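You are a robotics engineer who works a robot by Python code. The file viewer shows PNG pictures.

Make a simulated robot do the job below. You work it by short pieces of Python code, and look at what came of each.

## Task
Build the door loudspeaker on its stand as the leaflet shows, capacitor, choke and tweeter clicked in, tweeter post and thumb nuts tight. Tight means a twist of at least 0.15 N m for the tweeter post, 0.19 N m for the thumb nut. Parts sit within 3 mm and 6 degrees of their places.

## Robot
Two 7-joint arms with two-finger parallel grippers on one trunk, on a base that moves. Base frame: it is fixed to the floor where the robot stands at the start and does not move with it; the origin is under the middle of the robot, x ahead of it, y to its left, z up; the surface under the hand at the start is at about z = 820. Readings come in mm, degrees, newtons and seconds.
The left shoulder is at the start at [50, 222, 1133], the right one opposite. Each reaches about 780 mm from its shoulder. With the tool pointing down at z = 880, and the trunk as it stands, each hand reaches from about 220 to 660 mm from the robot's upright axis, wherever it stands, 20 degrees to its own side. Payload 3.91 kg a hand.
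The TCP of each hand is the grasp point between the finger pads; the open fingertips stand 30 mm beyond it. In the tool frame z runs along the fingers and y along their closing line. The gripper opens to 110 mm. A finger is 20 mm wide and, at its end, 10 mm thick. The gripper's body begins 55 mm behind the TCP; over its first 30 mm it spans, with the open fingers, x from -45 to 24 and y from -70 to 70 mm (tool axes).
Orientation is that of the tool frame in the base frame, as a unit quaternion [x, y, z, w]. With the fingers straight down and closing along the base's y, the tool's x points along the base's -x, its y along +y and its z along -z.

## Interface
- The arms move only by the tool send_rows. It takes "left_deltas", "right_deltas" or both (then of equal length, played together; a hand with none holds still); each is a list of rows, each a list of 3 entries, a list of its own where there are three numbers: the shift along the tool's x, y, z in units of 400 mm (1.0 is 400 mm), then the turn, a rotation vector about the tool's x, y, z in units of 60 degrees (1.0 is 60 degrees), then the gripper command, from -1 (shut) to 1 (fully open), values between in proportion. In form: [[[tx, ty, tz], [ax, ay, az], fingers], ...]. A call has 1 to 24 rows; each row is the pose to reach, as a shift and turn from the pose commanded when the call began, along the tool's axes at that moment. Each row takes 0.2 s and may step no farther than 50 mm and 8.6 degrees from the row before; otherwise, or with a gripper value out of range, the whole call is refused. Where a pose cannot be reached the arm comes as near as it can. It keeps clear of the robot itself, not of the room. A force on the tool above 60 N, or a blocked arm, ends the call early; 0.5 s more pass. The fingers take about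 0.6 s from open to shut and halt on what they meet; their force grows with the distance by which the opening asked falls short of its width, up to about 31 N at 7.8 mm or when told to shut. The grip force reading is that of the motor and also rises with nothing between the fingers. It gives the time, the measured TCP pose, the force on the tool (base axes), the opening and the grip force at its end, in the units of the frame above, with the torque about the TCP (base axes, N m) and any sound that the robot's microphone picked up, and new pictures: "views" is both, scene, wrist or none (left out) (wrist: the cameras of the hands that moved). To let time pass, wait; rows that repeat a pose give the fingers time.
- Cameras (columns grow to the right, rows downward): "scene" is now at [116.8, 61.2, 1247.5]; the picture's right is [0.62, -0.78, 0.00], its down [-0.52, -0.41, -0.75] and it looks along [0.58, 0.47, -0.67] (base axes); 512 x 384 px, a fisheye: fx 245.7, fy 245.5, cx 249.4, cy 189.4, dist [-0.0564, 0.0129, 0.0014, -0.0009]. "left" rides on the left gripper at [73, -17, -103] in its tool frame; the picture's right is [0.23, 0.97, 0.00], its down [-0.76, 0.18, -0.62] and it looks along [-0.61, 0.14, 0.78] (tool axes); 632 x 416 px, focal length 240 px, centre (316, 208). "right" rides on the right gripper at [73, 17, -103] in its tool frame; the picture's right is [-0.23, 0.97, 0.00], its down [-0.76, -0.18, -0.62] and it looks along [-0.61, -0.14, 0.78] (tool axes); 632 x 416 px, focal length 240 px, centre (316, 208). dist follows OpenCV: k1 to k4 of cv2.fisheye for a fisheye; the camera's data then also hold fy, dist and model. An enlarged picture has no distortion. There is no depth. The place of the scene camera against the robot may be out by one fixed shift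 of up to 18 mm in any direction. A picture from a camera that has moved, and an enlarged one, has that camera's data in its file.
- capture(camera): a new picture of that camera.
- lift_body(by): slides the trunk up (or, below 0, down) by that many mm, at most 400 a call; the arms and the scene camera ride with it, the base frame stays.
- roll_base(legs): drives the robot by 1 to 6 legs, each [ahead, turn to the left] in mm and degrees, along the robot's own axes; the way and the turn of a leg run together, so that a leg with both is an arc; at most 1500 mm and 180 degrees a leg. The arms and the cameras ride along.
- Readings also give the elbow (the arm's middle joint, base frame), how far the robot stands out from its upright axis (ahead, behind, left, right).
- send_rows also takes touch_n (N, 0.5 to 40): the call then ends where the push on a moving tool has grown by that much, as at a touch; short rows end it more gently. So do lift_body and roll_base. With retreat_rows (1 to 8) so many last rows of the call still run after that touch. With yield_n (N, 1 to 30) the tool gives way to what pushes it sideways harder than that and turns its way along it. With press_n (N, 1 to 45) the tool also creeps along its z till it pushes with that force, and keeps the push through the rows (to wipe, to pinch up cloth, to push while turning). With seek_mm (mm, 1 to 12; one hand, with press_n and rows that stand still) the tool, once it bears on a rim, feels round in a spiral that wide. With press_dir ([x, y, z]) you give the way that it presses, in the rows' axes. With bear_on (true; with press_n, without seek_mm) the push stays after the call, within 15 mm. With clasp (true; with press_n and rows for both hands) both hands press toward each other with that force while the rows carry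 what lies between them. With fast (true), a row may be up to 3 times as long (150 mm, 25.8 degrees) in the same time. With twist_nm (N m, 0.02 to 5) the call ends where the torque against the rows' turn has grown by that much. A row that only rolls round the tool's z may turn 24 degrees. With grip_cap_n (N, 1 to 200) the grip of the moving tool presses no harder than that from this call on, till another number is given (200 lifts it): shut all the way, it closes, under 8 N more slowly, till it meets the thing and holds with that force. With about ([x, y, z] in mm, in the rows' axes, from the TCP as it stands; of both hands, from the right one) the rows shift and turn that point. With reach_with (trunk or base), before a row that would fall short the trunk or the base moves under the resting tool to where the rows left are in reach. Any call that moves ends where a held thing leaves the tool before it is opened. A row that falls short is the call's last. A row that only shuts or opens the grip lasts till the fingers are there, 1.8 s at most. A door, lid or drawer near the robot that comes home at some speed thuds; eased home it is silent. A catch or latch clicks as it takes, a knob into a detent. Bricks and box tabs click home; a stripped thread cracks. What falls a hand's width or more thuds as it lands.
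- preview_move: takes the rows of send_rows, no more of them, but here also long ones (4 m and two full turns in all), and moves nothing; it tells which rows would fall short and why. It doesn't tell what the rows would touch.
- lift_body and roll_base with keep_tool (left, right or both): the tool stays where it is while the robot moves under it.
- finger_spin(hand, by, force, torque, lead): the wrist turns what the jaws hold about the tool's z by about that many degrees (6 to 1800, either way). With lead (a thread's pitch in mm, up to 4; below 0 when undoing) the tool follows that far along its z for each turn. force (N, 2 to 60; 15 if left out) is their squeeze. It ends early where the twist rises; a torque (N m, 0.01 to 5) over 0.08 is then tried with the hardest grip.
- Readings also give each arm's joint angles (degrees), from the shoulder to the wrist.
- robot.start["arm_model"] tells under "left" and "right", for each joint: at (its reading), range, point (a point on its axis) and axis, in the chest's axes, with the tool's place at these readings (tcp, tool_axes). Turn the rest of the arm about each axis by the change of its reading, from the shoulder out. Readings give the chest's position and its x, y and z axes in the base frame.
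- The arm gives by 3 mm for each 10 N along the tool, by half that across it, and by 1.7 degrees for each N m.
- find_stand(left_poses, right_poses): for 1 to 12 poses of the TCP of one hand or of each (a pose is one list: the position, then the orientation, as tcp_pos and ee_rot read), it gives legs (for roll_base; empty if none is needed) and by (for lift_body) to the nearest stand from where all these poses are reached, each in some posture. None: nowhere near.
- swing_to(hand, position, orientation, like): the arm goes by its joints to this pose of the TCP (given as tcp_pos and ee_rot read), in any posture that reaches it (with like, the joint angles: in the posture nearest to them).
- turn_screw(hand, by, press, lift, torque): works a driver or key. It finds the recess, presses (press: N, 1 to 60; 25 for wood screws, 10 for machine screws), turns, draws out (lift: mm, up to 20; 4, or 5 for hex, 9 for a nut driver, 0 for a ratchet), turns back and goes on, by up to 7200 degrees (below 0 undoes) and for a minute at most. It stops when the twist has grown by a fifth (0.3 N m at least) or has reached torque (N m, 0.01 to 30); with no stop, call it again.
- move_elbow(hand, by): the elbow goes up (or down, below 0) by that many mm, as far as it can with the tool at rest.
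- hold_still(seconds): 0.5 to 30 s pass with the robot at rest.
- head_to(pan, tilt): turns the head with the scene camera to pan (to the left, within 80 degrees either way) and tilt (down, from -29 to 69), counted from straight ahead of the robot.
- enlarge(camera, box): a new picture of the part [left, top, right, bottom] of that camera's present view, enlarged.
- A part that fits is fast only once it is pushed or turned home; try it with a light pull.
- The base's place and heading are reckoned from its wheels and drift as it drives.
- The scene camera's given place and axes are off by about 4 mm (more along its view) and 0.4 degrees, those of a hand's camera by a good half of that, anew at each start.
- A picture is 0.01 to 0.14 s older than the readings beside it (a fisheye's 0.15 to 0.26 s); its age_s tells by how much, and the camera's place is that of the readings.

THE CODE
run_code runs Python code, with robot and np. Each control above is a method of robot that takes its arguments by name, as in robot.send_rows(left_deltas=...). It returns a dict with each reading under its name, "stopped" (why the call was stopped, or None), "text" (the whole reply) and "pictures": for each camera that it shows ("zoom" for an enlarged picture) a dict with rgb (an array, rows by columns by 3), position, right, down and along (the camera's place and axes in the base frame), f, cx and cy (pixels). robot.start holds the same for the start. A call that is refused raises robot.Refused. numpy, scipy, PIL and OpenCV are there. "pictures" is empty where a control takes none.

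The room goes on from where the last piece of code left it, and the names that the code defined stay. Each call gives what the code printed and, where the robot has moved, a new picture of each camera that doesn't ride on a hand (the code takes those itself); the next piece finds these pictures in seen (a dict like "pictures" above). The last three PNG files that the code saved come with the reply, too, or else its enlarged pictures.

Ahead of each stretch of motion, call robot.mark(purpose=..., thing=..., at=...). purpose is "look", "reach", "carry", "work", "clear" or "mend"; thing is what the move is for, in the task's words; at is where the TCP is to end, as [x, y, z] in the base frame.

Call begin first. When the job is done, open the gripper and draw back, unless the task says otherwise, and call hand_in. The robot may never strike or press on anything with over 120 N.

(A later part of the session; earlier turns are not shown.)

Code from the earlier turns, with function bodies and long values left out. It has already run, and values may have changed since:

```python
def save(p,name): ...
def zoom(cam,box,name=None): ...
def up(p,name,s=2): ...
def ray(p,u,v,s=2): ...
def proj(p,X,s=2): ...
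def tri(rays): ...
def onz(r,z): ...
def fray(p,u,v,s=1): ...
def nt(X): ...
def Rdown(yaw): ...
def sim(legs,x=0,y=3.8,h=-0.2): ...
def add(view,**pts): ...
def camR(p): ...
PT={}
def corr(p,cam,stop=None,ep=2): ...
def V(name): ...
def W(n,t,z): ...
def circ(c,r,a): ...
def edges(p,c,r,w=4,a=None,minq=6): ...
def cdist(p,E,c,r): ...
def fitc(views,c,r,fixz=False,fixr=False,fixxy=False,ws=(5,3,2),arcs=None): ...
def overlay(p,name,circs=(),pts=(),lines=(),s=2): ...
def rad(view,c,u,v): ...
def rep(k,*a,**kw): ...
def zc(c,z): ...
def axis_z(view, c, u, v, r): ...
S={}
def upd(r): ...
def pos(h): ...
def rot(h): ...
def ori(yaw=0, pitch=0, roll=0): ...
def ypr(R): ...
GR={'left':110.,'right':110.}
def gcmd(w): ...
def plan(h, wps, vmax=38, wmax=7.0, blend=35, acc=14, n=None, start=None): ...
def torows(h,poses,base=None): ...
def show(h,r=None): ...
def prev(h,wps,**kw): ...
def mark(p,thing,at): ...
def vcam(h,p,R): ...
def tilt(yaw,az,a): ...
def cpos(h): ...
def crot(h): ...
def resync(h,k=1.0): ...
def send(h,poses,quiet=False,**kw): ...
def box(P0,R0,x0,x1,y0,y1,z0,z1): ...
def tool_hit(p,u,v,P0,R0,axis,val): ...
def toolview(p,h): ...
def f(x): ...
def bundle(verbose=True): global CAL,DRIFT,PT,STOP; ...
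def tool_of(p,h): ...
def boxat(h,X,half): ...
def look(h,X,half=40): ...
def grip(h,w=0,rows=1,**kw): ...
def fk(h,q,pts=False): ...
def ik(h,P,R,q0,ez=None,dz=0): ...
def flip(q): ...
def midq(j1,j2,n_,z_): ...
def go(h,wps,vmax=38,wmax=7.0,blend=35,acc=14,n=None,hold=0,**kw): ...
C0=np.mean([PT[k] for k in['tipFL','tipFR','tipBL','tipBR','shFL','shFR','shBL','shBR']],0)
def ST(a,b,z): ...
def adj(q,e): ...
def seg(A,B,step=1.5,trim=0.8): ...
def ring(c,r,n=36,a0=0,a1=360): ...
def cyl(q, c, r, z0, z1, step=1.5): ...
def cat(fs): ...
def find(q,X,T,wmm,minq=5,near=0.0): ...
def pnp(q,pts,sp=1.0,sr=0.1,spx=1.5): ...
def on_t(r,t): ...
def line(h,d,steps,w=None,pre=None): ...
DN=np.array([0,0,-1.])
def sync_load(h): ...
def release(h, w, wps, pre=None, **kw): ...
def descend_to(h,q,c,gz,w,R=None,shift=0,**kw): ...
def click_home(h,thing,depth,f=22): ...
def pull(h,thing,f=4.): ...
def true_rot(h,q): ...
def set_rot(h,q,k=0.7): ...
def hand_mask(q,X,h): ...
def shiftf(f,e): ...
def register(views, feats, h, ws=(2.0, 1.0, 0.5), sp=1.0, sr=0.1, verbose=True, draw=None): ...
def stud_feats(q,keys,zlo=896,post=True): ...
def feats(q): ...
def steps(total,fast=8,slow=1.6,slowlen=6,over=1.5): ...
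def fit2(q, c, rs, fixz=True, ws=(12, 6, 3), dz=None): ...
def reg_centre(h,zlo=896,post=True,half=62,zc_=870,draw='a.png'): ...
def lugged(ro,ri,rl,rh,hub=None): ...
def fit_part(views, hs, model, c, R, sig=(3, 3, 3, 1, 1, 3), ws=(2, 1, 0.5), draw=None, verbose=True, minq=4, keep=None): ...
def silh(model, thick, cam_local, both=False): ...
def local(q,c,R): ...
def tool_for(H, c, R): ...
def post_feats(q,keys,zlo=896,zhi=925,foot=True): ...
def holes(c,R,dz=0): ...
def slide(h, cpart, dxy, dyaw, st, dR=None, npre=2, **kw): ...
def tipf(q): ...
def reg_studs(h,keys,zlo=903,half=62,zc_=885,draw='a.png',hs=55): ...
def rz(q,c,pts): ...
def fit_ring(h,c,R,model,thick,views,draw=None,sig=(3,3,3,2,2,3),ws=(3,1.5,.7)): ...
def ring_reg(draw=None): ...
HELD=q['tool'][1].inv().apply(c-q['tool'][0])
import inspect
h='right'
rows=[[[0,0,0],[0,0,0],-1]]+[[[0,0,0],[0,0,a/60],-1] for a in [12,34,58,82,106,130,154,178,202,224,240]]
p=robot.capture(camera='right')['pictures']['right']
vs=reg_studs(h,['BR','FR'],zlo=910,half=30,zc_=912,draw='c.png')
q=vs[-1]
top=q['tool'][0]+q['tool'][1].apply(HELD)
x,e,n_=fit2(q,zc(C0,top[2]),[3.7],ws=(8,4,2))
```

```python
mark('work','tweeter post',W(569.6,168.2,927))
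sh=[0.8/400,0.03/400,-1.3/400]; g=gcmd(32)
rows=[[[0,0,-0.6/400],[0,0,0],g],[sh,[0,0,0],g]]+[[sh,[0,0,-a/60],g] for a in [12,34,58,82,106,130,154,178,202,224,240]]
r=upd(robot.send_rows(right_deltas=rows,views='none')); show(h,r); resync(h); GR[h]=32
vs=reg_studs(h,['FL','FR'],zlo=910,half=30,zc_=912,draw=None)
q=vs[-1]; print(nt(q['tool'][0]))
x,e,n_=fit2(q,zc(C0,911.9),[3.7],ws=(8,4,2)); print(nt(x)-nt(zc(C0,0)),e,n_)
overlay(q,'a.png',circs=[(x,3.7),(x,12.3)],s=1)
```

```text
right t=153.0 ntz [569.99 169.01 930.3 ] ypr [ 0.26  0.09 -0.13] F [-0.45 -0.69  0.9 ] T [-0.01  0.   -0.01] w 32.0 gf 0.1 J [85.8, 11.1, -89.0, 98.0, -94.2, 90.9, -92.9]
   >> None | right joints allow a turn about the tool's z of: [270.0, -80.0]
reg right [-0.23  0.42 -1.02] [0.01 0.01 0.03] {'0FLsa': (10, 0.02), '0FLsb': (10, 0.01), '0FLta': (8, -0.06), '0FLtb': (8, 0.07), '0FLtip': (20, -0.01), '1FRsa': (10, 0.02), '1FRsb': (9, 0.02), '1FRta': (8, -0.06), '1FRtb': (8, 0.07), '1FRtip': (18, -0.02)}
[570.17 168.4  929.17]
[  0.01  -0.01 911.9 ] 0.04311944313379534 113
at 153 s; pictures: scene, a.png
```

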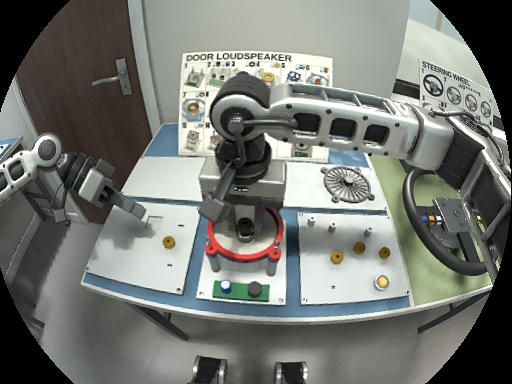

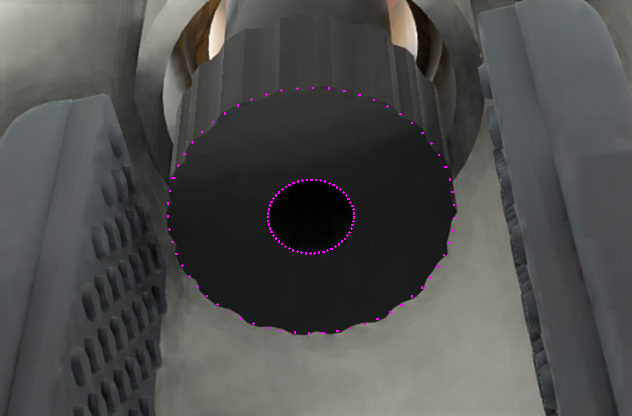

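```python
r=upd(robot.finger_spin(hand='right',by=1600,force=15,torque=0.23,lead=1)); show(h,r); resync(h); GR[h]=S['right_grip_width']
print(r['text'])
```

```text
right t=231.0 ntz [570.03 169.42 927.2 ] ypr [-61.65   0.77  -0.07] F [ 0.18 -0.38  0.6 ] T [ 0.01  0.02 -0.03] w 37.5 gf 0.0 J [85.6, 10.7, -89.4, 98.0, -94.8, 91.2, -30.7]
   >> the twist at the wrist rose to the torque asked for | fingers rolled: 1179.0 / strokes: 10 / stopped: the twist at the wrist rose to the torque asked for
clock: 231.0
left_tcp_pos: [420.0, 555.2, 923.6]
left_ee_rot: [0.127, 0.93, -0.273, 0.209]
left_wrist_force: [0.2, -0.2, 0.4]
left_mean force: [0.17, 0.0, 0.14]
left_torque: [0.0, 0.01, 0.02]
left_grip_width: 16.0
left_gripper_force: 0.0
left_joint angles: [56.5, 77.4, -66.3, 112.7, 113.0, -58.3, -12.0]
left_elbow: [75.6, 713.2, 1100.1]
right_tcp_pos: [482.0, 348.3, 927.2]
right_ee_rot: [0.361, 0.932, -0.003, 0.006]
right_wrist_force: [0.3, -0.3, 0.6]
right_mean force: [0.07, -0.03, 0.22]
right_torque: [0.0, 0.02, -0.03]
right_grip_width: 37.5
right_gripper_force: 0.0
right_joint angles: [85.6, 10.7, -89.4, 98.0, -94.8, 91.2, -30.7]
right_elbow: [544.8, 71.1, 1118.0]
trunk travel left (down, up): [-381.0, 101.0]
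robot x, y, heading: [131.4, 192.8, 19.9]
stands out: [441.0, 293.0, 573.0, 304.0]
chest position: [132.2, 193.3, 1138.1]
chest axes: [[0.9413, 0.3375, 0.0], [-0.3375, 0.9413, 0.0], [0.0, 0.0, 1.0]]
head pan, tilt: [3.9, 46.0]
fingers rolled: 1179.0
strokes: 10
stopped: the twist at the wrist rose to the torque asked for
at 231 s; pictures: scene
```

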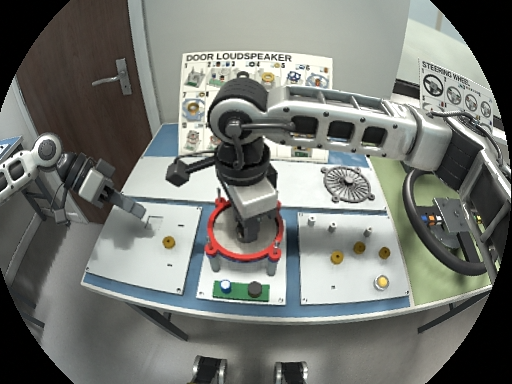

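```python
p=robot.capture(camera='right')['pictures']['right']; up(p,'b.png')
vs=reg_studs(h,['FL','BL'],zlo=910,half=30,zc_=908,draw=None)
q=vs[-1]; print(nt(q['tool'][0]))
x,e,n_=fit2(q,zc(C0,908.7),[3.7],ws=(8,4,2)); print(nt(x)-nt(zc(C0,0)),e,n_)
overlay(q,'a.png',circs=[(x,3.7),(x,12.3)],s=1)
ql=look('left',zc(C0,900),45); up(ql,'c.png')
print(PT.keys())
```

```text
reg right [-0.86 -0.64 -1.26] [-0.01  0.03  0.05] {'0FLsa': (10, 0.03), '0FLsb': (10, -0.0), '0FLta': (8, -0.04), '0FLtb': (8, 0.07), '0FLtip': (20, -0.01), '1BLsa': (10, 0.03), '1BLsb': (10, 0.02), '1BLta': (8, -0.09), '1BLtb': (8, 0.09), '1BLtip': (20, -0.0)}
[569.4  168.27 926.05]
[  0.    -0.09 908.7 ] 0.04461381675817089 119
dict_keys(['pole', 'slotC', 'slotL', 'scrFL', 'scrFR', 'scrBL', 'scrBR', 'tipFL', 'tipFR', 'tipBL', 'tipBR', 'shFL', 'shFR', 'shBL', 'shBR', 'cap', 'choke', 'nut0', 'lscr1', 'lscr2', 'post', 'nut1', 'nut2', 'nut3', 'tweeter', 'sp2', 'sp3', 'cone', 'bFR', 'bFL', 'bBL', 'gFL', 'rscr', 'lscr3', 'bscr1', 'bscr2', 'rscr2', 'sp1', 'gFR', 'bscr3', 'rscr3', 'rscr4', 'sp0', 'rBL', 'rBR', 'rFR', 'gBL', 'gBR', 'bscr4', 'gHub', 'bBR', 'rFL', 'lscr4'])
at 231 s; pictures: b.png, a.png, c.png
```

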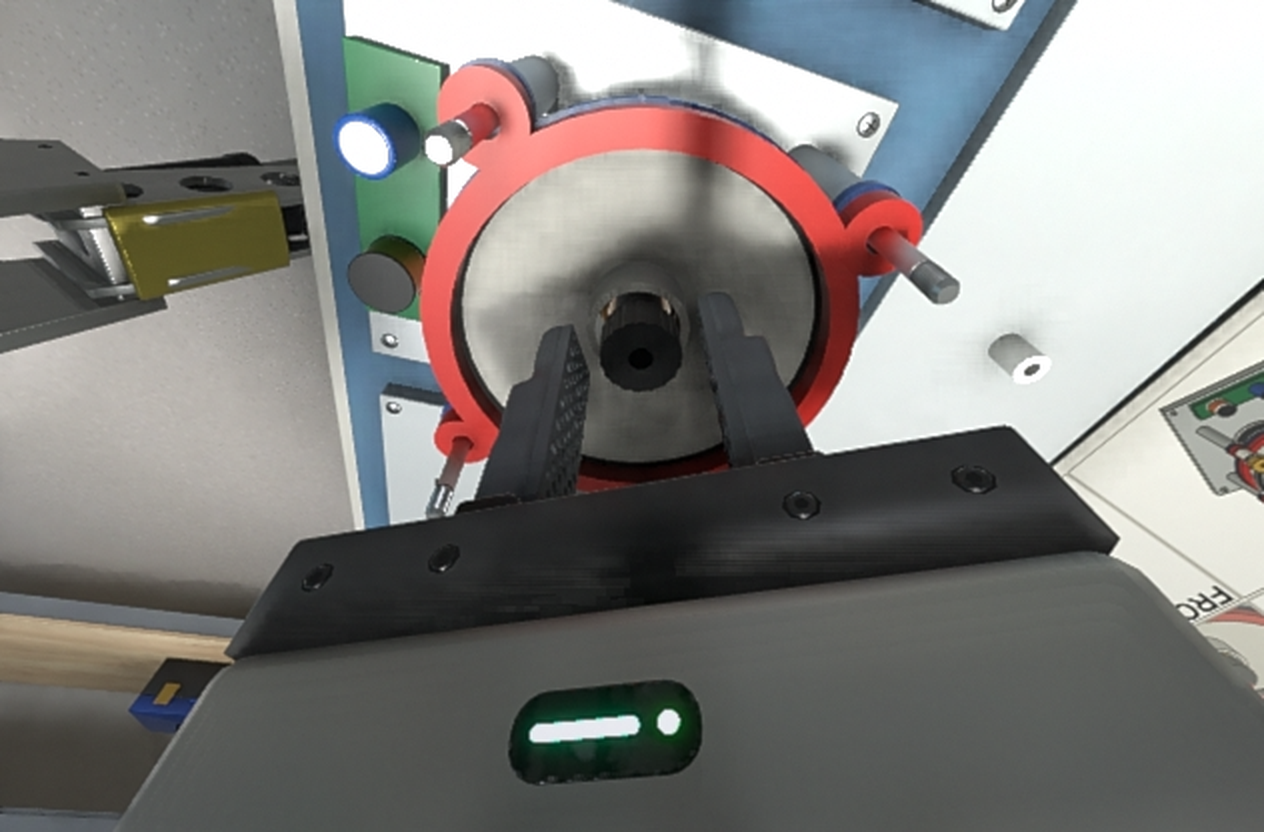

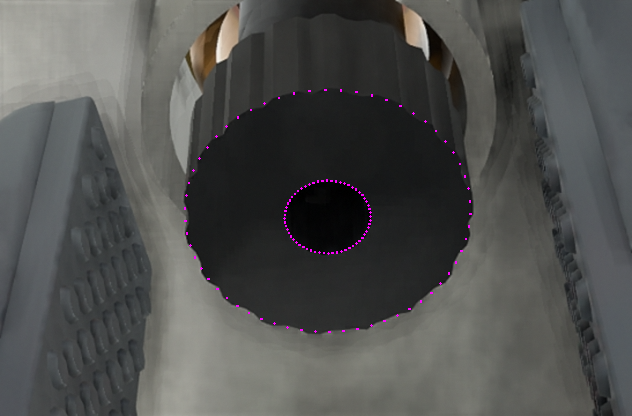

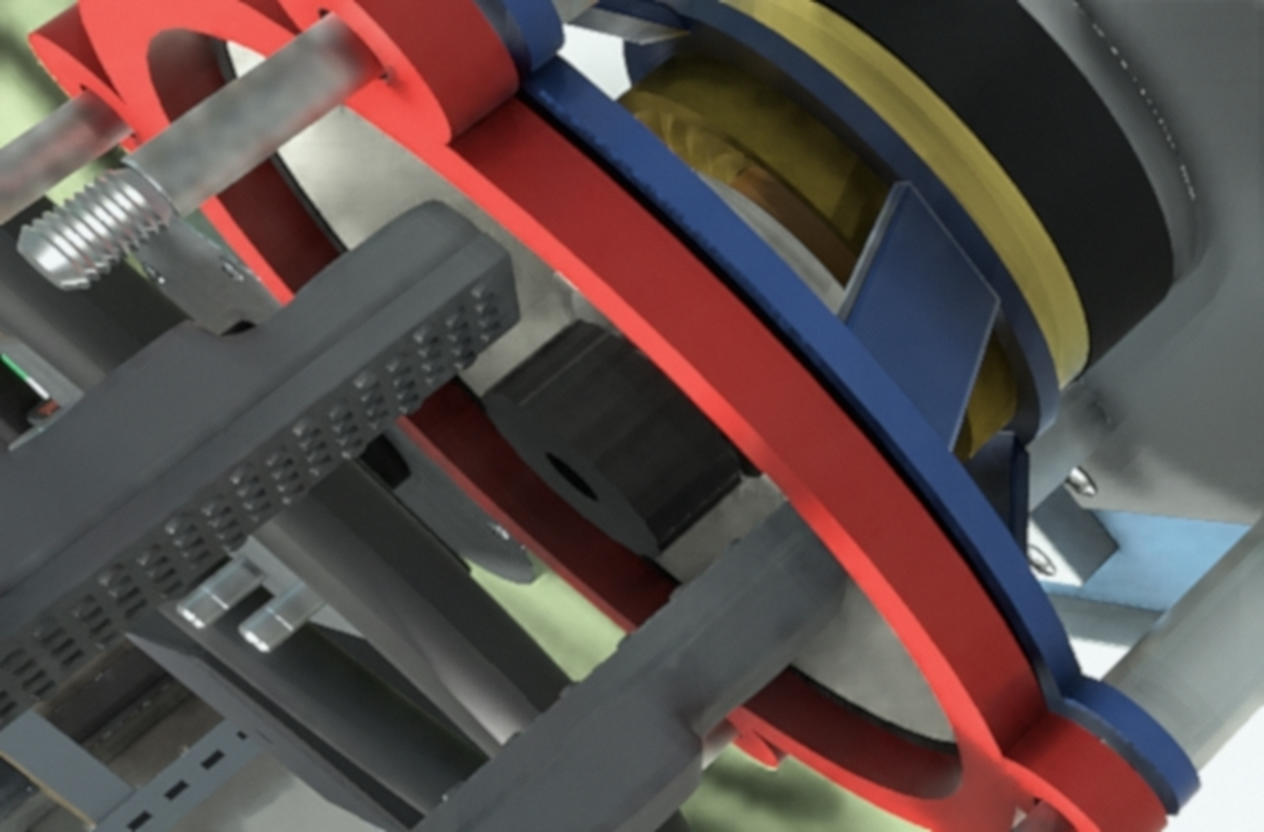

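```python
GR[h]=37.5
tw=W(490.8,-96.5,846.7)
mark('clear','tweeter post',W(569.6,168.2,985))
mark('reach','tweeter',zc(tw,897))
p0=cpos(h)
r=go(h,[(zc(p0,992),crot(h),40),(W(510,-30,975),ori(-12),48),(zc(tw,897),ori(0),48)],blend=25)
q=look(h,zc(tw,842),30)
up(q,'b.png')
x,e,n_=fit2(q,zc(tw,842.5),[9.95],ws=(25,12,6,3)); print(nt(x),e,n_)
overlay(q,'a.png',circs=[(x,9.95),(x,15.5)],s=2)
print(nt(q['tool'][0]))
```

```text
right t=234.2 ntz [489.98 -97.   896.1 ] ypr [ 0.04 -0.06 -0.34] F [-0.13 -0.38 -0.1 ] T [0.01 0.01 0.03] w 48.4 gf 0.0 J [74.7, 69.6, -86.4, 136.3, -101.6, 86.8, -112.8]
   >> None | right joints allow a turn about the tool's z of: [280.0, -60.0]
   meas-cmd [-0.82 -0.5  -0.9 ] [ 0.04 -0.06 -0.34]
[492.04 -97.23 842.5 ] 0.0635159365488498 107
[490.38 -97.78 896.43]
at 234 s; pictures: scene, b.png, a.png
```

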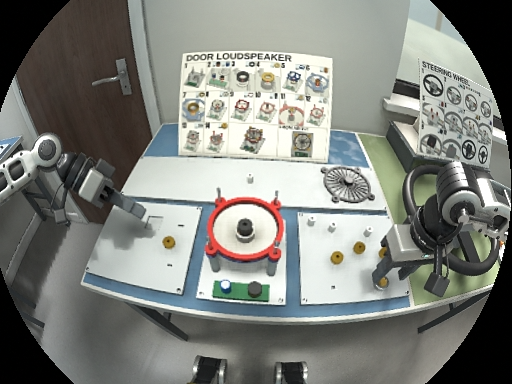

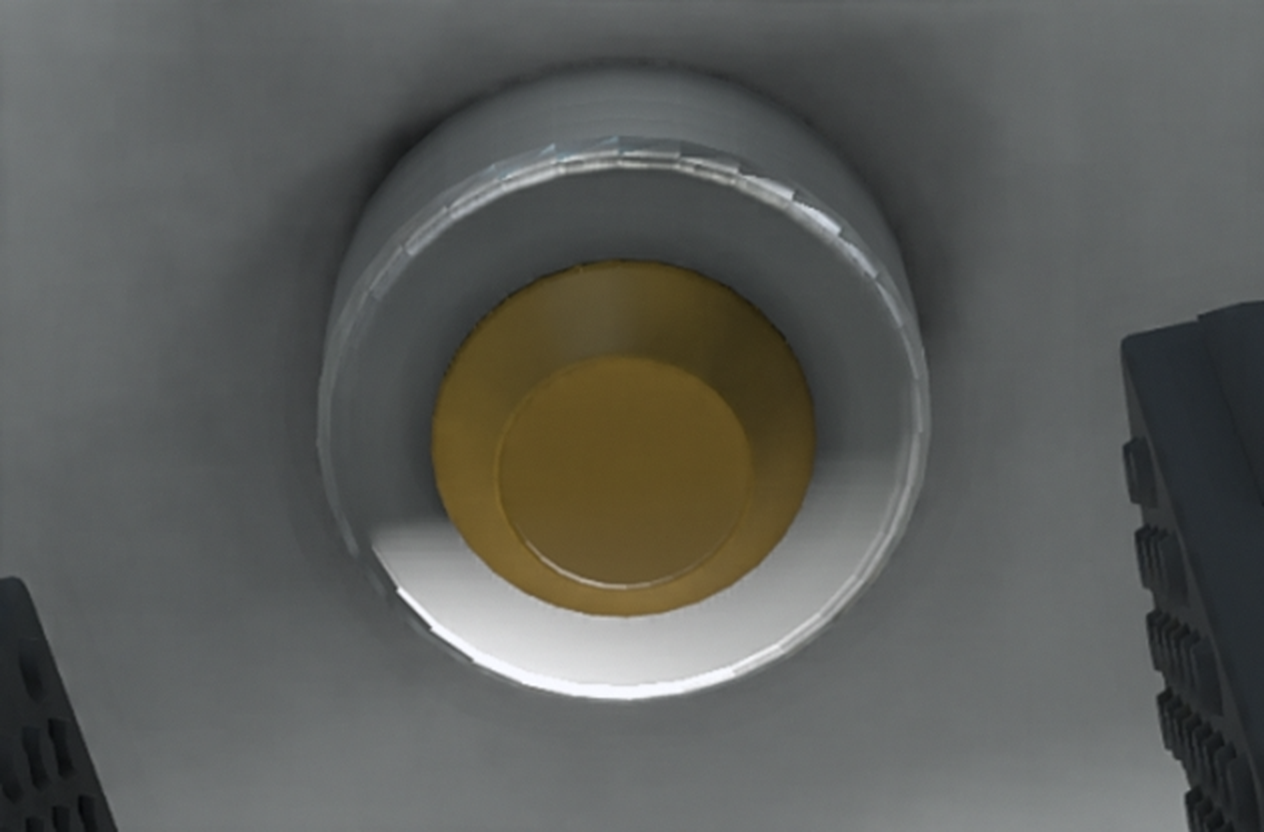

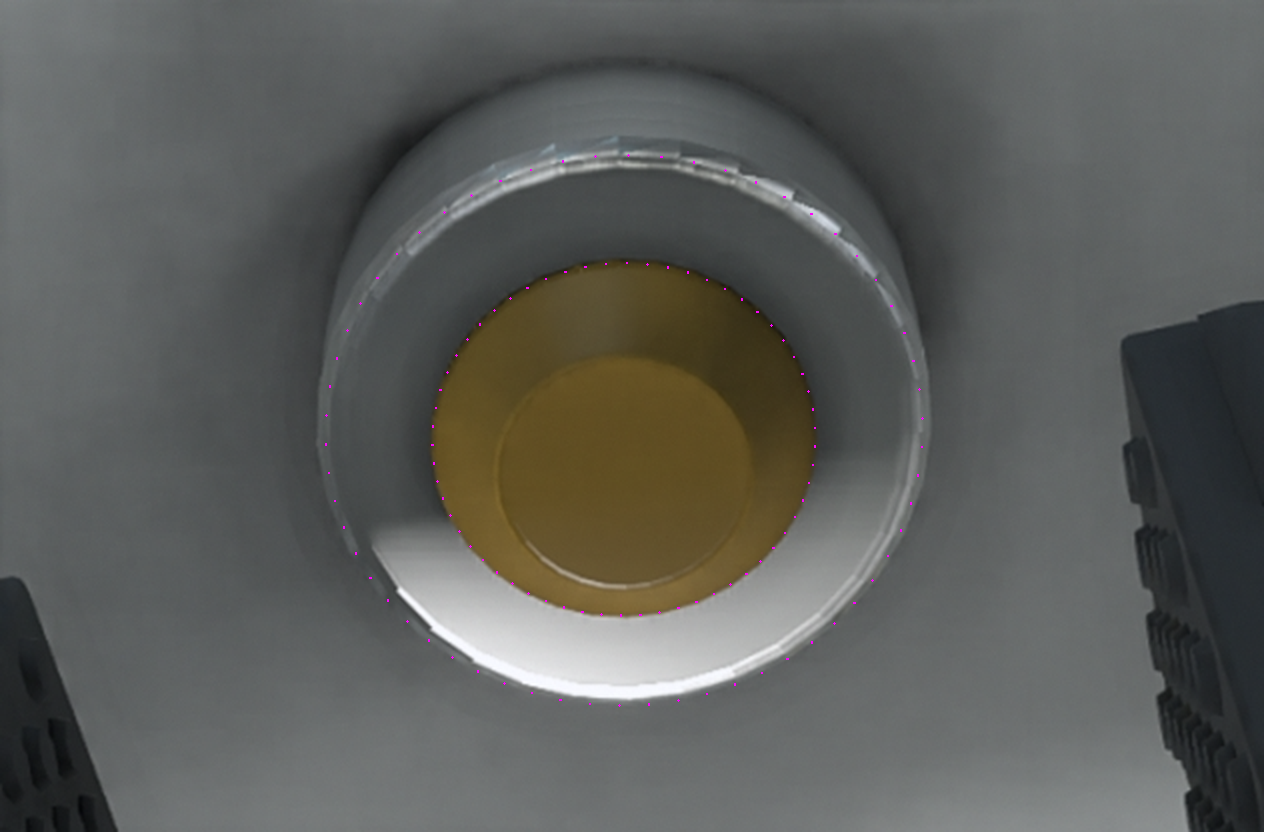

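```python
xb,e,n_=fit2(q,x,[10.0],fixz=False,ws=(4,3)); print('dome base',nt(xb),e,n_)
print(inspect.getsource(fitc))
for z in [846,846.7,847.5]:
    print(z, [nt(v) if np.ndim(v) else v for v in fitc(q,zc(x,z),6.4)[:2]])
```

```text
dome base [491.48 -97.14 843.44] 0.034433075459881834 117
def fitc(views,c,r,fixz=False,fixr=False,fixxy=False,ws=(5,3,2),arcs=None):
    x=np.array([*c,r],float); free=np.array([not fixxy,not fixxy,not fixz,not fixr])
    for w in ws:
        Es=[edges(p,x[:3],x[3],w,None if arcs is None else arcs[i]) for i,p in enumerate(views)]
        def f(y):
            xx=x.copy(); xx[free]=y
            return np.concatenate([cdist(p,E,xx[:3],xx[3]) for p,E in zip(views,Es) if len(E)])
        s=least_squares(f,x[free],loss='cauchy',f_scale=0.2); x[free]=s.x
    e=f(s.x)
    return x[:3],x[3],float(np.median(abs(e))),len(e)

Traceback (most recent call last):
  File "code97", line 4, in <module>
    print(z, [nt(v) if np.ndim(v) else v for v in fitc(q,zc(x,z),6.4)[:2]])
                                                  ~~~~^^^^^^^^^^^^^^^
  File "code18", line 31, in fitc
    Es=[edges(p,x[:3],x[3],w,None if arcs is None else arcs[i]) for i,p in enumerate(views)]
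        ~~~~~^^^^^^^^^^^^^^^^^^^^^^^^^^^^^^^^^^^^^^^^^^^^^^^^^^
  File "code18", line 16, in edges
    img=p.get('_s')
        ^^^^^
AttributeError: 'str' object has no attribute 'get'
at 234 s; pictures: none, as the robot has not moved
```

```python
mark('reach','tweeter',zc(xb,863.4))
r=descend_to(h,q,xb,863.4,44)
r=grip(h,0)
q=look(h,xb,28)
xh,e,n_=fit2(q,xb,[10.0],fixz=False,ws=(20,10,5,3)); 
HELD=q['tool'][1].inv().apply(xh-q['tool'][0]); print(HELD,e,n_)
overlay(q,'a.png',circs=[(xh,10),(xh-[0,0,1],16),(xh-[0,0,11],16)],s=2)
```

```text
right t=235.6 ntz [492.   -97.28 863.8 ] ypr [-0.07 -0.04 -0.23] F [ 0.18 -0.7   0.8 ] T [-0.05 -0.02  0.  ] w 44.0 gf 0.0 J [70.4, 68.6, -89.1, 134.0, -107.2, 82.7, -113.2]
   >> None | right joints allow a turn about the tool's z of: [290.0, -60.0]
   meas-cmd [ 0.52 -0.14  0.4 ] [-0.07 -0.04 -0.23]
right t=236.5 ntz [491.84 -97.12 863.7 ] ypr [-0.07 -0.04 -0.23] F [-0.17 -0.47  0.6 ] T [-0.   -0.04 -0.03] w 30.4 gf 31.9 J [70.3, 68.6, -89.1, 134.0, -107.2, 82.7, -113.2]
   >> None | right joints allow a turn about the tool's z of: [290.0, -60.0]
   meas-cmd [0.36 0.02 0.3 ] [-0.07 -0.04 -0.23]
[ 0.56  0.06 20.5 ] 0.04249017966229651 120
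at 237 s; pictures: scene, a.png
```

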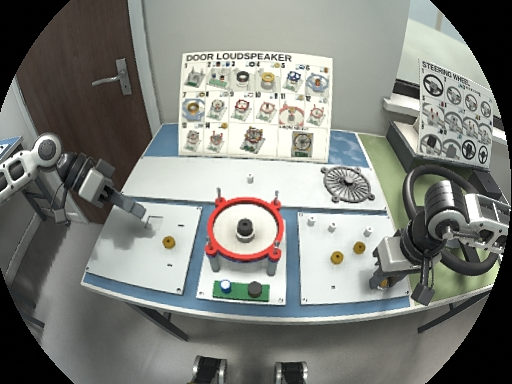

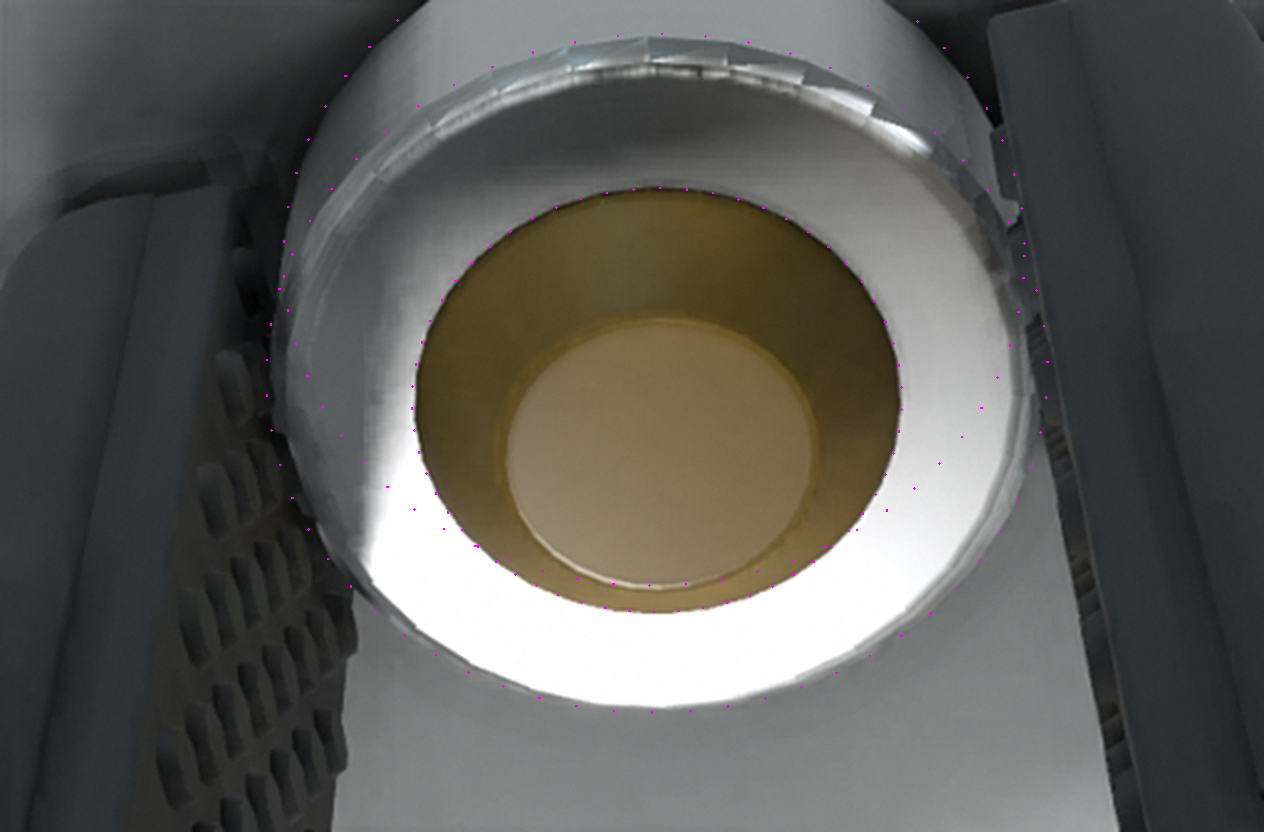

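```python
tgt=zc(C0,960)-ori(0).apply([HELD[0],HELD[1],0])
mark('carry','tweeter',tgt)
p0=cpos(h)
r=go(h,[(zc(p0,905),ori(0),0),(W(560,60,990),ori(0),0),(zc(tgt,985),ori(0),0),(tgt,ori(0),0)],blend=20)
vs=reg_studs(h,['FL','FR'],zlo=910,half=30,zc_=938,draw=None)
q=vs[-1]
c=q['tool'][0]+q['tool'][1].apply(HELD); print('dome base',nt(c)-nt(zc(C0,0)))
xh,e,n_=fit2(q,c,[10.0],fixz=False,ws=(10,5,3)); print(nt(xh)-nt(zc(C0,0)),q['tool'][1].inv().apply(xh-q['tool'][0]))
overlay(q,'a.png',circs=[(xh,10)],s=1)
ql=look('left',zc(C0,920),30); up(ql,'b.png')
```

```text
right t=239.3 ntz [569.64 168.92 961.4 ] ypr [-0.07 -0.02 -0.11] F [-0.19 -0.25  0.  ] T [0.01 0.02 0.02] w 30.4 gf 31.0 J [87.2, 11.1, -84.7, 98.3, -92.0, 95.1, -92.7]
   >> None | right joints allow a turn about the tool's z of: [260.0, -80.0]
   meas-cmd [-0.46  0.84  1.4 ] [-0.07 -0.02 -0.11]
reg right [ 0.65  0.7  -1.11] [ 0.03 -0.01  0.06] {'0FLsa': (9, 0.01), '0FLsb': (10, 0.06), '0FLta': (8, -0.1), '0FLtb': (8, 0.07), '0FLtip': (20, -0.01), '1FRsa': (10, 0.05), '1FRsb': (10, 0.04), '1FRta': (8, -0.09), '1FRtb': (8, 0.11), '1FRtip': (20, 0.03)}
dome base [ -0.66  -0.39 939.76]
[ -0.57  -0.41 939.57] [ 0.47  0.04 20.69]
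at 239 s; pictures: scene, a.png, b.png
```

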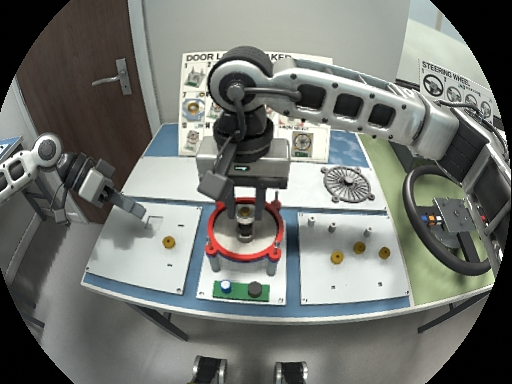

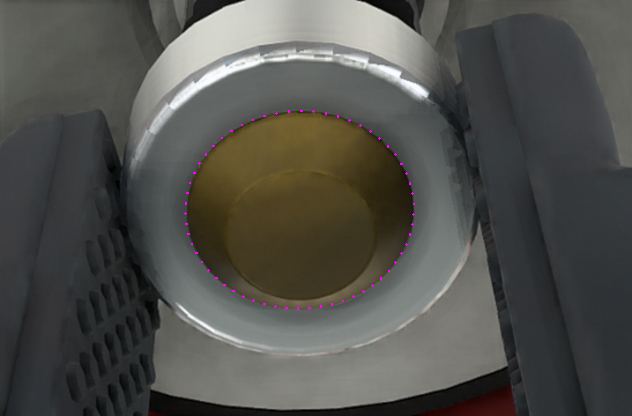

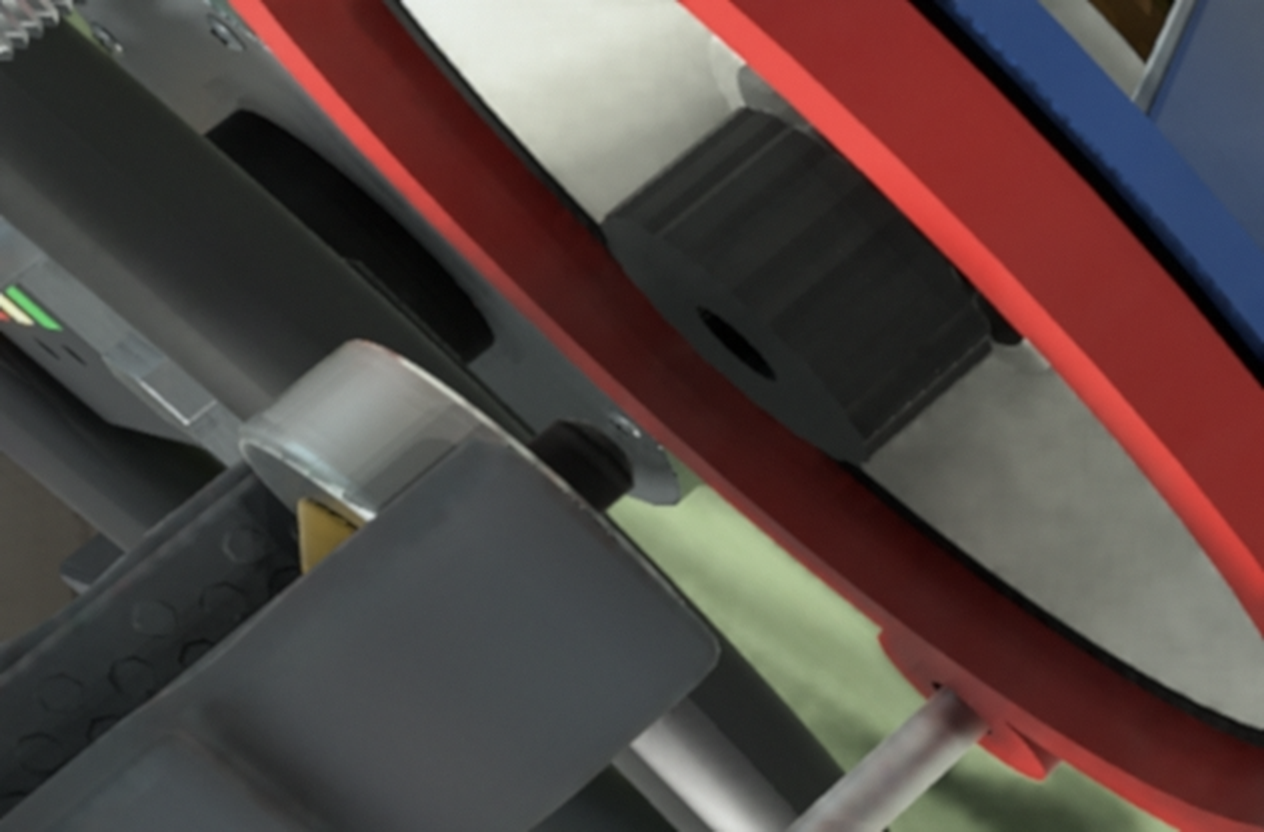

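```python
HELD=np.array([0.5,0.05,20.6])
mark('carry','tweeter',zc(C0,944))
r=slide(h,crot(h).apply(HELD),W(0.6,0.4,0)-W(0,0,0),0,[2,4.5,6.5,7.3],touch_n=4)
def chk(zg,keys=('FL','FR')):
    vs=reg_studs(h,list(keys),zlo=910,half=30,zc_=zg,draw=None); q=vs[-1]
    c=q['tool'][0]+q['tool'][1].apply(HELD); print('held',nt(c)-nt(zc(C0,0)))
    return q,c
q,c=chk(932)
xh,e,n_=fit2(q,c,[10.0],fixz=False,ws=(10,5,3)); print(nt(xh)-nt(zc(C0,0)),q['tool'][1].inv().apply(xh-q['tool'][0]))
vl=reg_studs('left',['FL','BL'],zlo=910,half=20,zc_=914,draw=None); ql=vl[-1]
overlay(ql,'b.png',circs=[(zc(C0,908.7),3.7),(zc(C0,908.7),12.3),(c-[0,0,11.3],16),(c-[0,0,20],3.5)],s=2)
```

```text
right t=240.4 ntz [570.28 169.22 953.7 ] ypr [-0.07 -0.04 -0.23] F [-0.44  0.26  0.  ] T [ 0.03 -0.03  0.02] w 30.4 gf 31.0 J [86.4, 11.0, -85.5, 98.0, -92.9, 94.4, -92.9]
   >> None | right joints allow a turn about the tool's z of: [270.0, -80.0]
   meas-cmd [-0.43  0.75  1.  ] [-0.07 -0.04 -0.23]
reg right [ 0.13  0.23 -1.49] [ 0.01 -0.    0.05] {'0FLsa': (10, 0.0), '0FLsb': (10, 0.02), '0FLta': (8, -0.07), '0FLtb': (8, 0.08), '0FLtip': (20, -0.02), '1FRsa': (10, 0.02), '1FRsb': (9, 0.05), '1FRta': (8, 0.0), '1FRtb': (8, -0.04), '1FRtip': (20, -0.01)}
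held [  0.35   0.09 931.37]
[  0.37   0.09 931.31] [ 0.48  0.06 20.66]
reg left [-0.86  0.98 -1.15] [ 0.04  0.06 -0.01] {'0FLsa': (10, -0.04), '0FLsb': (10, -0.04), '0FLta': (8, -0.3), '0FLtb': (6, 0.41), '0FLtip': (20, -0.13), '1BLsa': (10, 0.17), '1BLsb': (10, -0.05), '1BLta': (8, -0.19), '1BLtb': (8, 0.24), '1BLtip': (20, -0.21)}
at 240 s; pictures: scene, b.png
```

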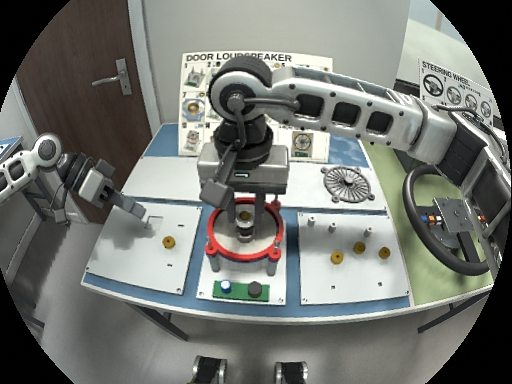

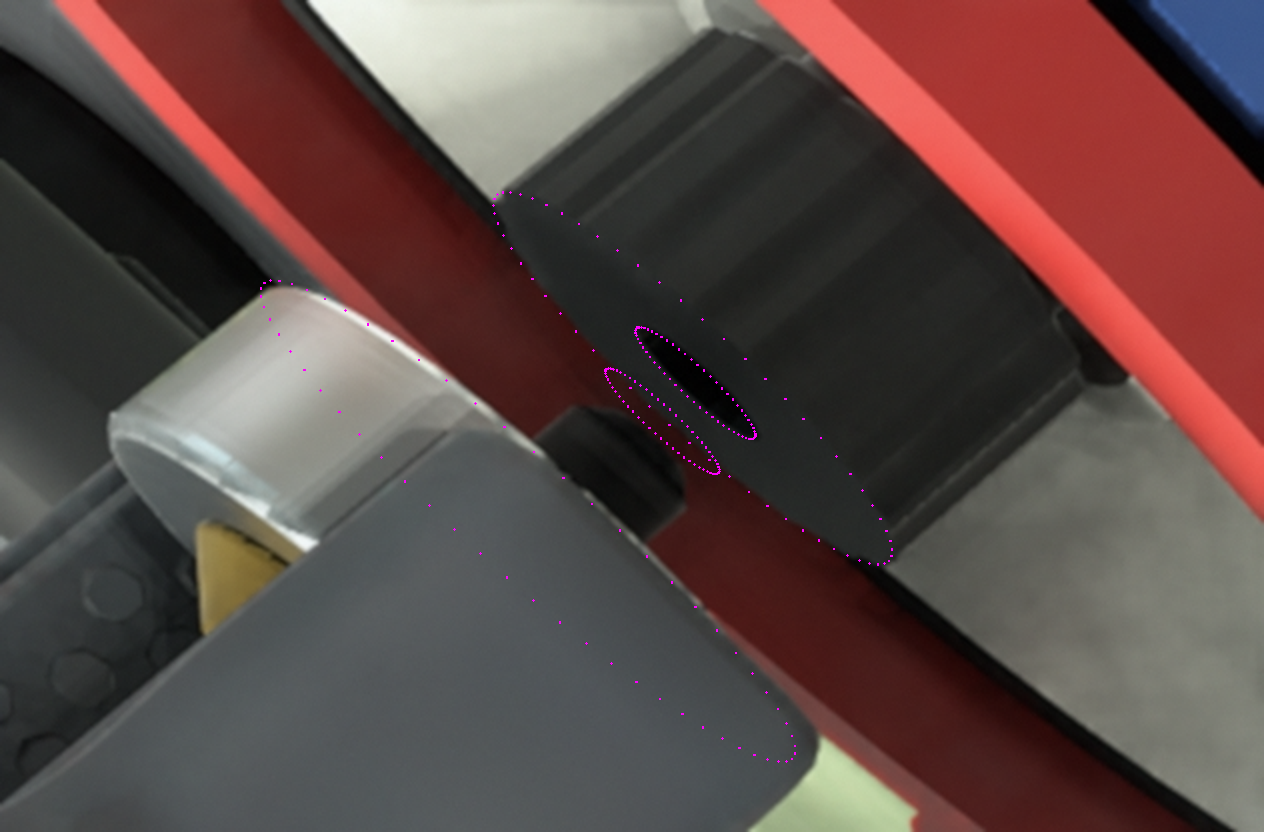

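```python
mark('carry','tweeter',zc(C0,941.5))
r=slide(h,crot(h).apply(HELD),W(-0.3,-0.05,0)-W(0,0,0),0,[1.5,3,4.5,6,7.5,9,10.5,12,13],touch_n=4)
q,c=chk(922)
vl=reg_studs('left',['FL','BL'],zlo=910,half=20,zc_=914,draw=None); ql=vl[-1]
overlay(ql,'b.png',circs=[(zc(C0,908.7),12.3),(c-[0,0,11.3],16)],s=2)
```

```text
right t=242.8 ntz [569.76 168.35 942.8 ] ypr [-0.07 -0.04 -0.23] F [ 0.36 -1.08 -2.4 ] T [-0.    0.02  0.01] w 30.4 gf 31.1 J [85.4, 11.1, -86.4, 98.1, -94.0, 93.4, -92.9]
   >> stopped in row 9 (right hand): the force on the tool changed by as much as was asked; the commanded pose now lies on the row's line, as far along as the tool got | right joints allow a turn about the tool's z of: [270.0, -80.0] / heard: snap / stopped in row 9 (right hand): the force on the tool changed by as much as was asked; the commanded pose now lies on the row's line, as far along as the tool got
   meas-cmd [-0.65 -0.08  3.1 ] [-0.07 -0.04 -0.23]
reg right [ 0.01 -0.79 -1.69] [-0.01 -0.    0.07] {'0FLsa': (9, 0.01), '0FLsb': (10, 0.02), '0FLta': (8, -0.09), '0FLtb': (8, 0.06), '0FLtip': (20, -0.03), '1FRsa': (10, 0.02), '1FRsb': (8, 0.03), '1FRta': (8, -0.02), '1FRtb': (8, 0.09), '1FRtip': (20, -0.0)}
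held [ -0.22   0.09 920.5 ]
reg left [-0.78  0.95 -1.17] [ 0.04  0.05 -0.01] {'0FLsa': (10, -0.08), '0FLsb': (10, -0.0), '0FLta': (7, -0.32), '0FLtb': (7, 0.36), '0FLtip': (20, -0.15), '1BLsa': (10, 0.11), '1BLsb': (10, -0.07), '1BLta': (8, -0.21), '1BLtb': (8, 0.21), '1BLtip': (20, -0.21)}
at 243 s; pictures: scene, b.png
```

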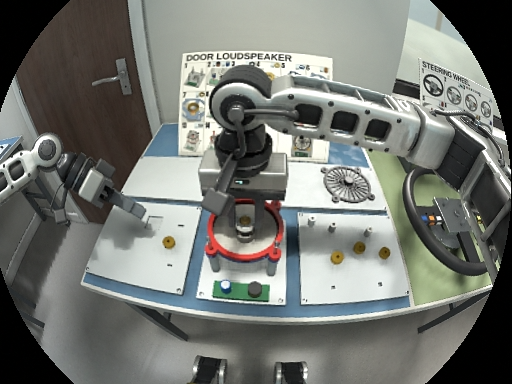

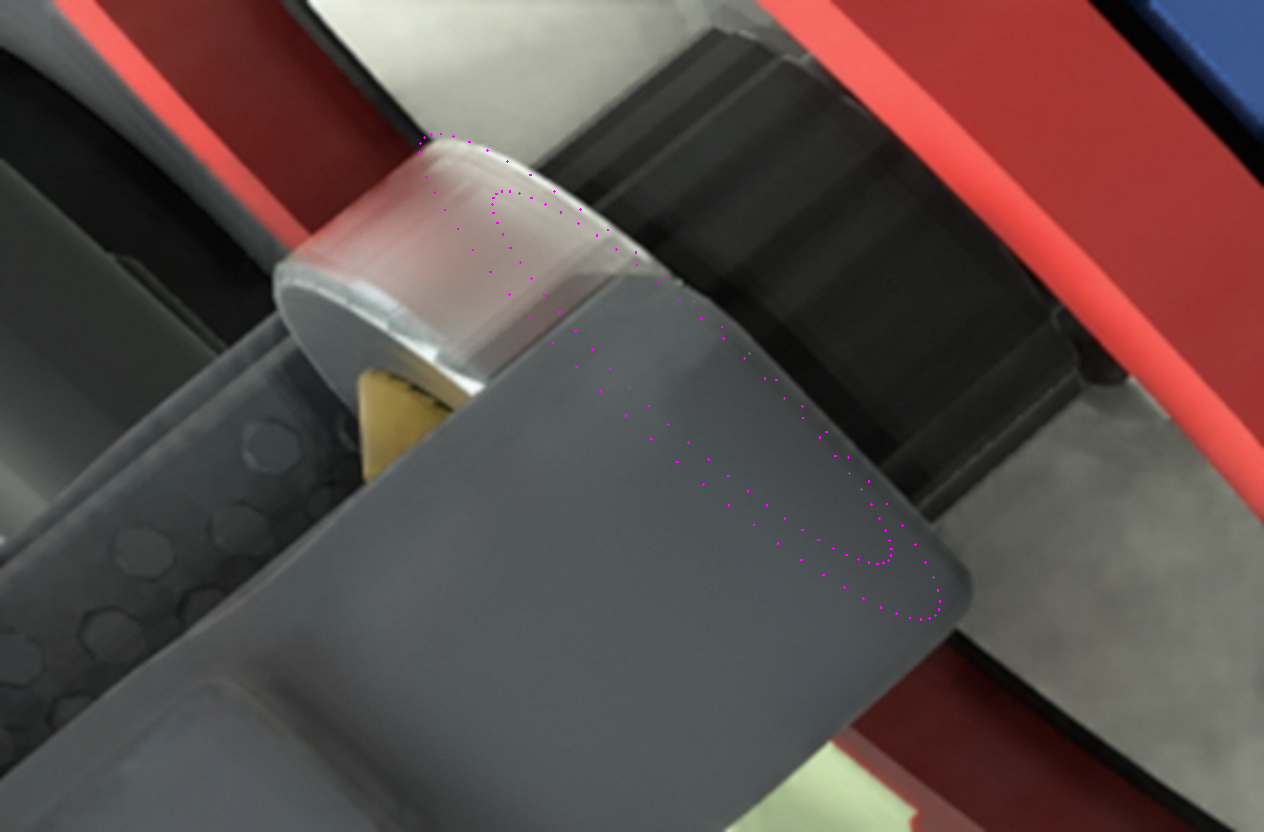

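```python
mark('work','tweeter',pos(h))
r=send(h,line(h,-DN,[0.4,0.7,0.7,0.7]))
print(S['right_mean force'])
q,c=chk(922)
xh,e,n_=fit2(q,c,[10.0],fixz=False,ws=(10,5,3)); print(nt(xh)-nt(zc(C0,0)))
```

```text
right t=243.7 ntz [569.89 168.41 942.8 ] ypr [-0.07 -0.15 -0.21] F [-3.02 -1.06 -2.5 ] T [ 0.02  0.05 -0.03] w 30.4 gf 30.7 J [85.4, 11.0, -86.4, 97.9, -93.9, 93.4, -93.0]
   >> None | right joints allow a turn about the tool's z of: [270.0, -80.0]
   meas-cmd [ 0.13  0.06 -0.7 ] [-0.   -0.11  0.02]
[-2.27, -0.99, -2.92]
reg right [ 0.63  0.03 -1.27] [ 0.01 -0.01  0.03] {'0FLsa': (10, 0.01), '0FLsb': (10, 0.02), '0FLta': (8, -0.12), '0FLtb': (8, 0.06), '0FLtip': (20, -0.02), '1FRsa': (10, 0.02), '1FRsb': (9, 0.01), '1FRta': (8, -0.03), '1FRtb': (8, 0.08), '1FRtip': (20, -0.01)}
held [ -0.14   0.09 920.42]
[ -0.05   0.08 920.25]
at 244 s; pictures: scene, 624_zoom.png, 626_zoom.png, 628_zoom.png
```

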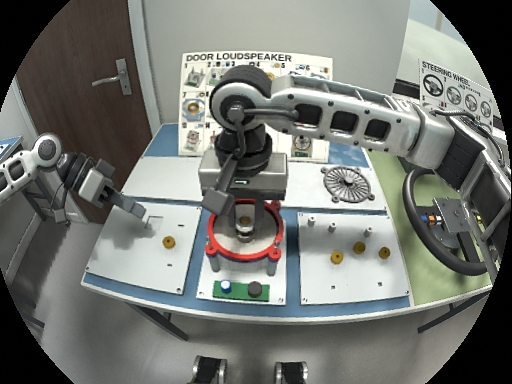

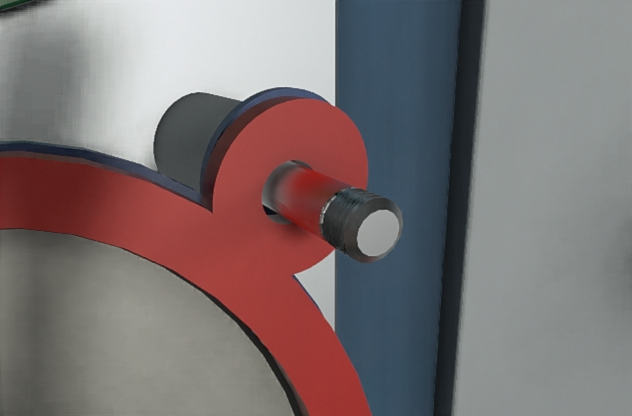

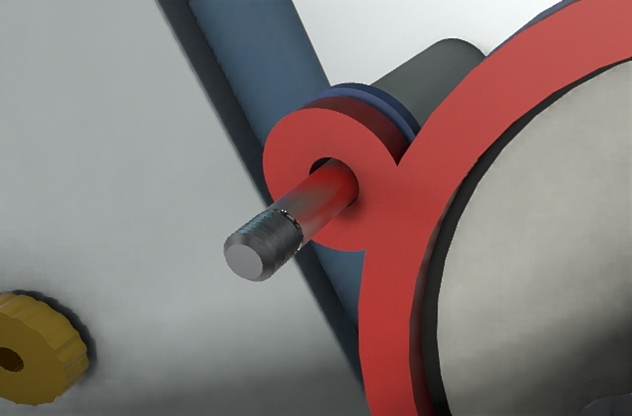

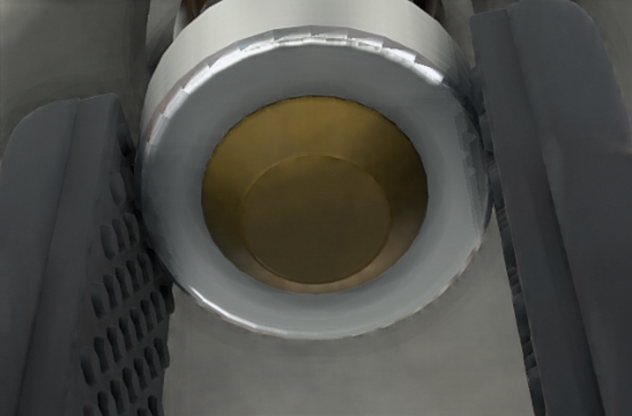

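```python
mark('clear','tweeter',zc(C0,990))
sync_load(h)
r=send(h,[(cpos(h)-[0,0,0.8],crot(h),42)],quiet=True)
sp=W(635.5,37.5,851.3)
mark('reach','spacer',zc(sp,900))
p0=cpos(h)
r=go(h,[(zc(p0,990),ori(0),42),(W(630,45,985),ori(-25),30),(zc(sp,900),ori(-25),28)],blend=22)
q=look(h,zc(sp,846),22)
x,rr,e,n_=fitc([q],sp,7.4,fixz=True,ws=(25,12,5,3)); print(nt(x),rr,e,n_)
x2,r2,e,n_=fitc([q],x,3.2,fixz=True,ws=(10,5,3)); print(nt(x2),r2,e,n_)
overlay(q,'a.png',circs=[(x,rr),(x2,r2),(zc(x,831.3),7.5)],s=2)
print(nt(q['tool'][0]))
```

```text
right t=246.7 ntz [636.46  38.4  899.6 ] ypr [-24.57   0.11   0.12] F [-0.76 -0.37 -0.1 ] T [-0.    0.02  0.02] w 28.5 gf 0.0 J [80.3, 31.5, -86.8, 97.8, -98.5, 89.1, -88.8]
   >> None | right joints allow a turn about the tool's z of: [270.0, -80.0]
   meas-cmd [ 0.96  0.9  -0.4 ] [0.43 0.11 0.12]
[636.04  37.47 851.3 ] 7.5081903734833455 0.01248688194432468 44
[636.06  37.46 851.3 ] 3.479606357242189 0.0028880303895171267 55
[635.96  37.65 898.83]
at 247 s; pictures: scene, a.png
```

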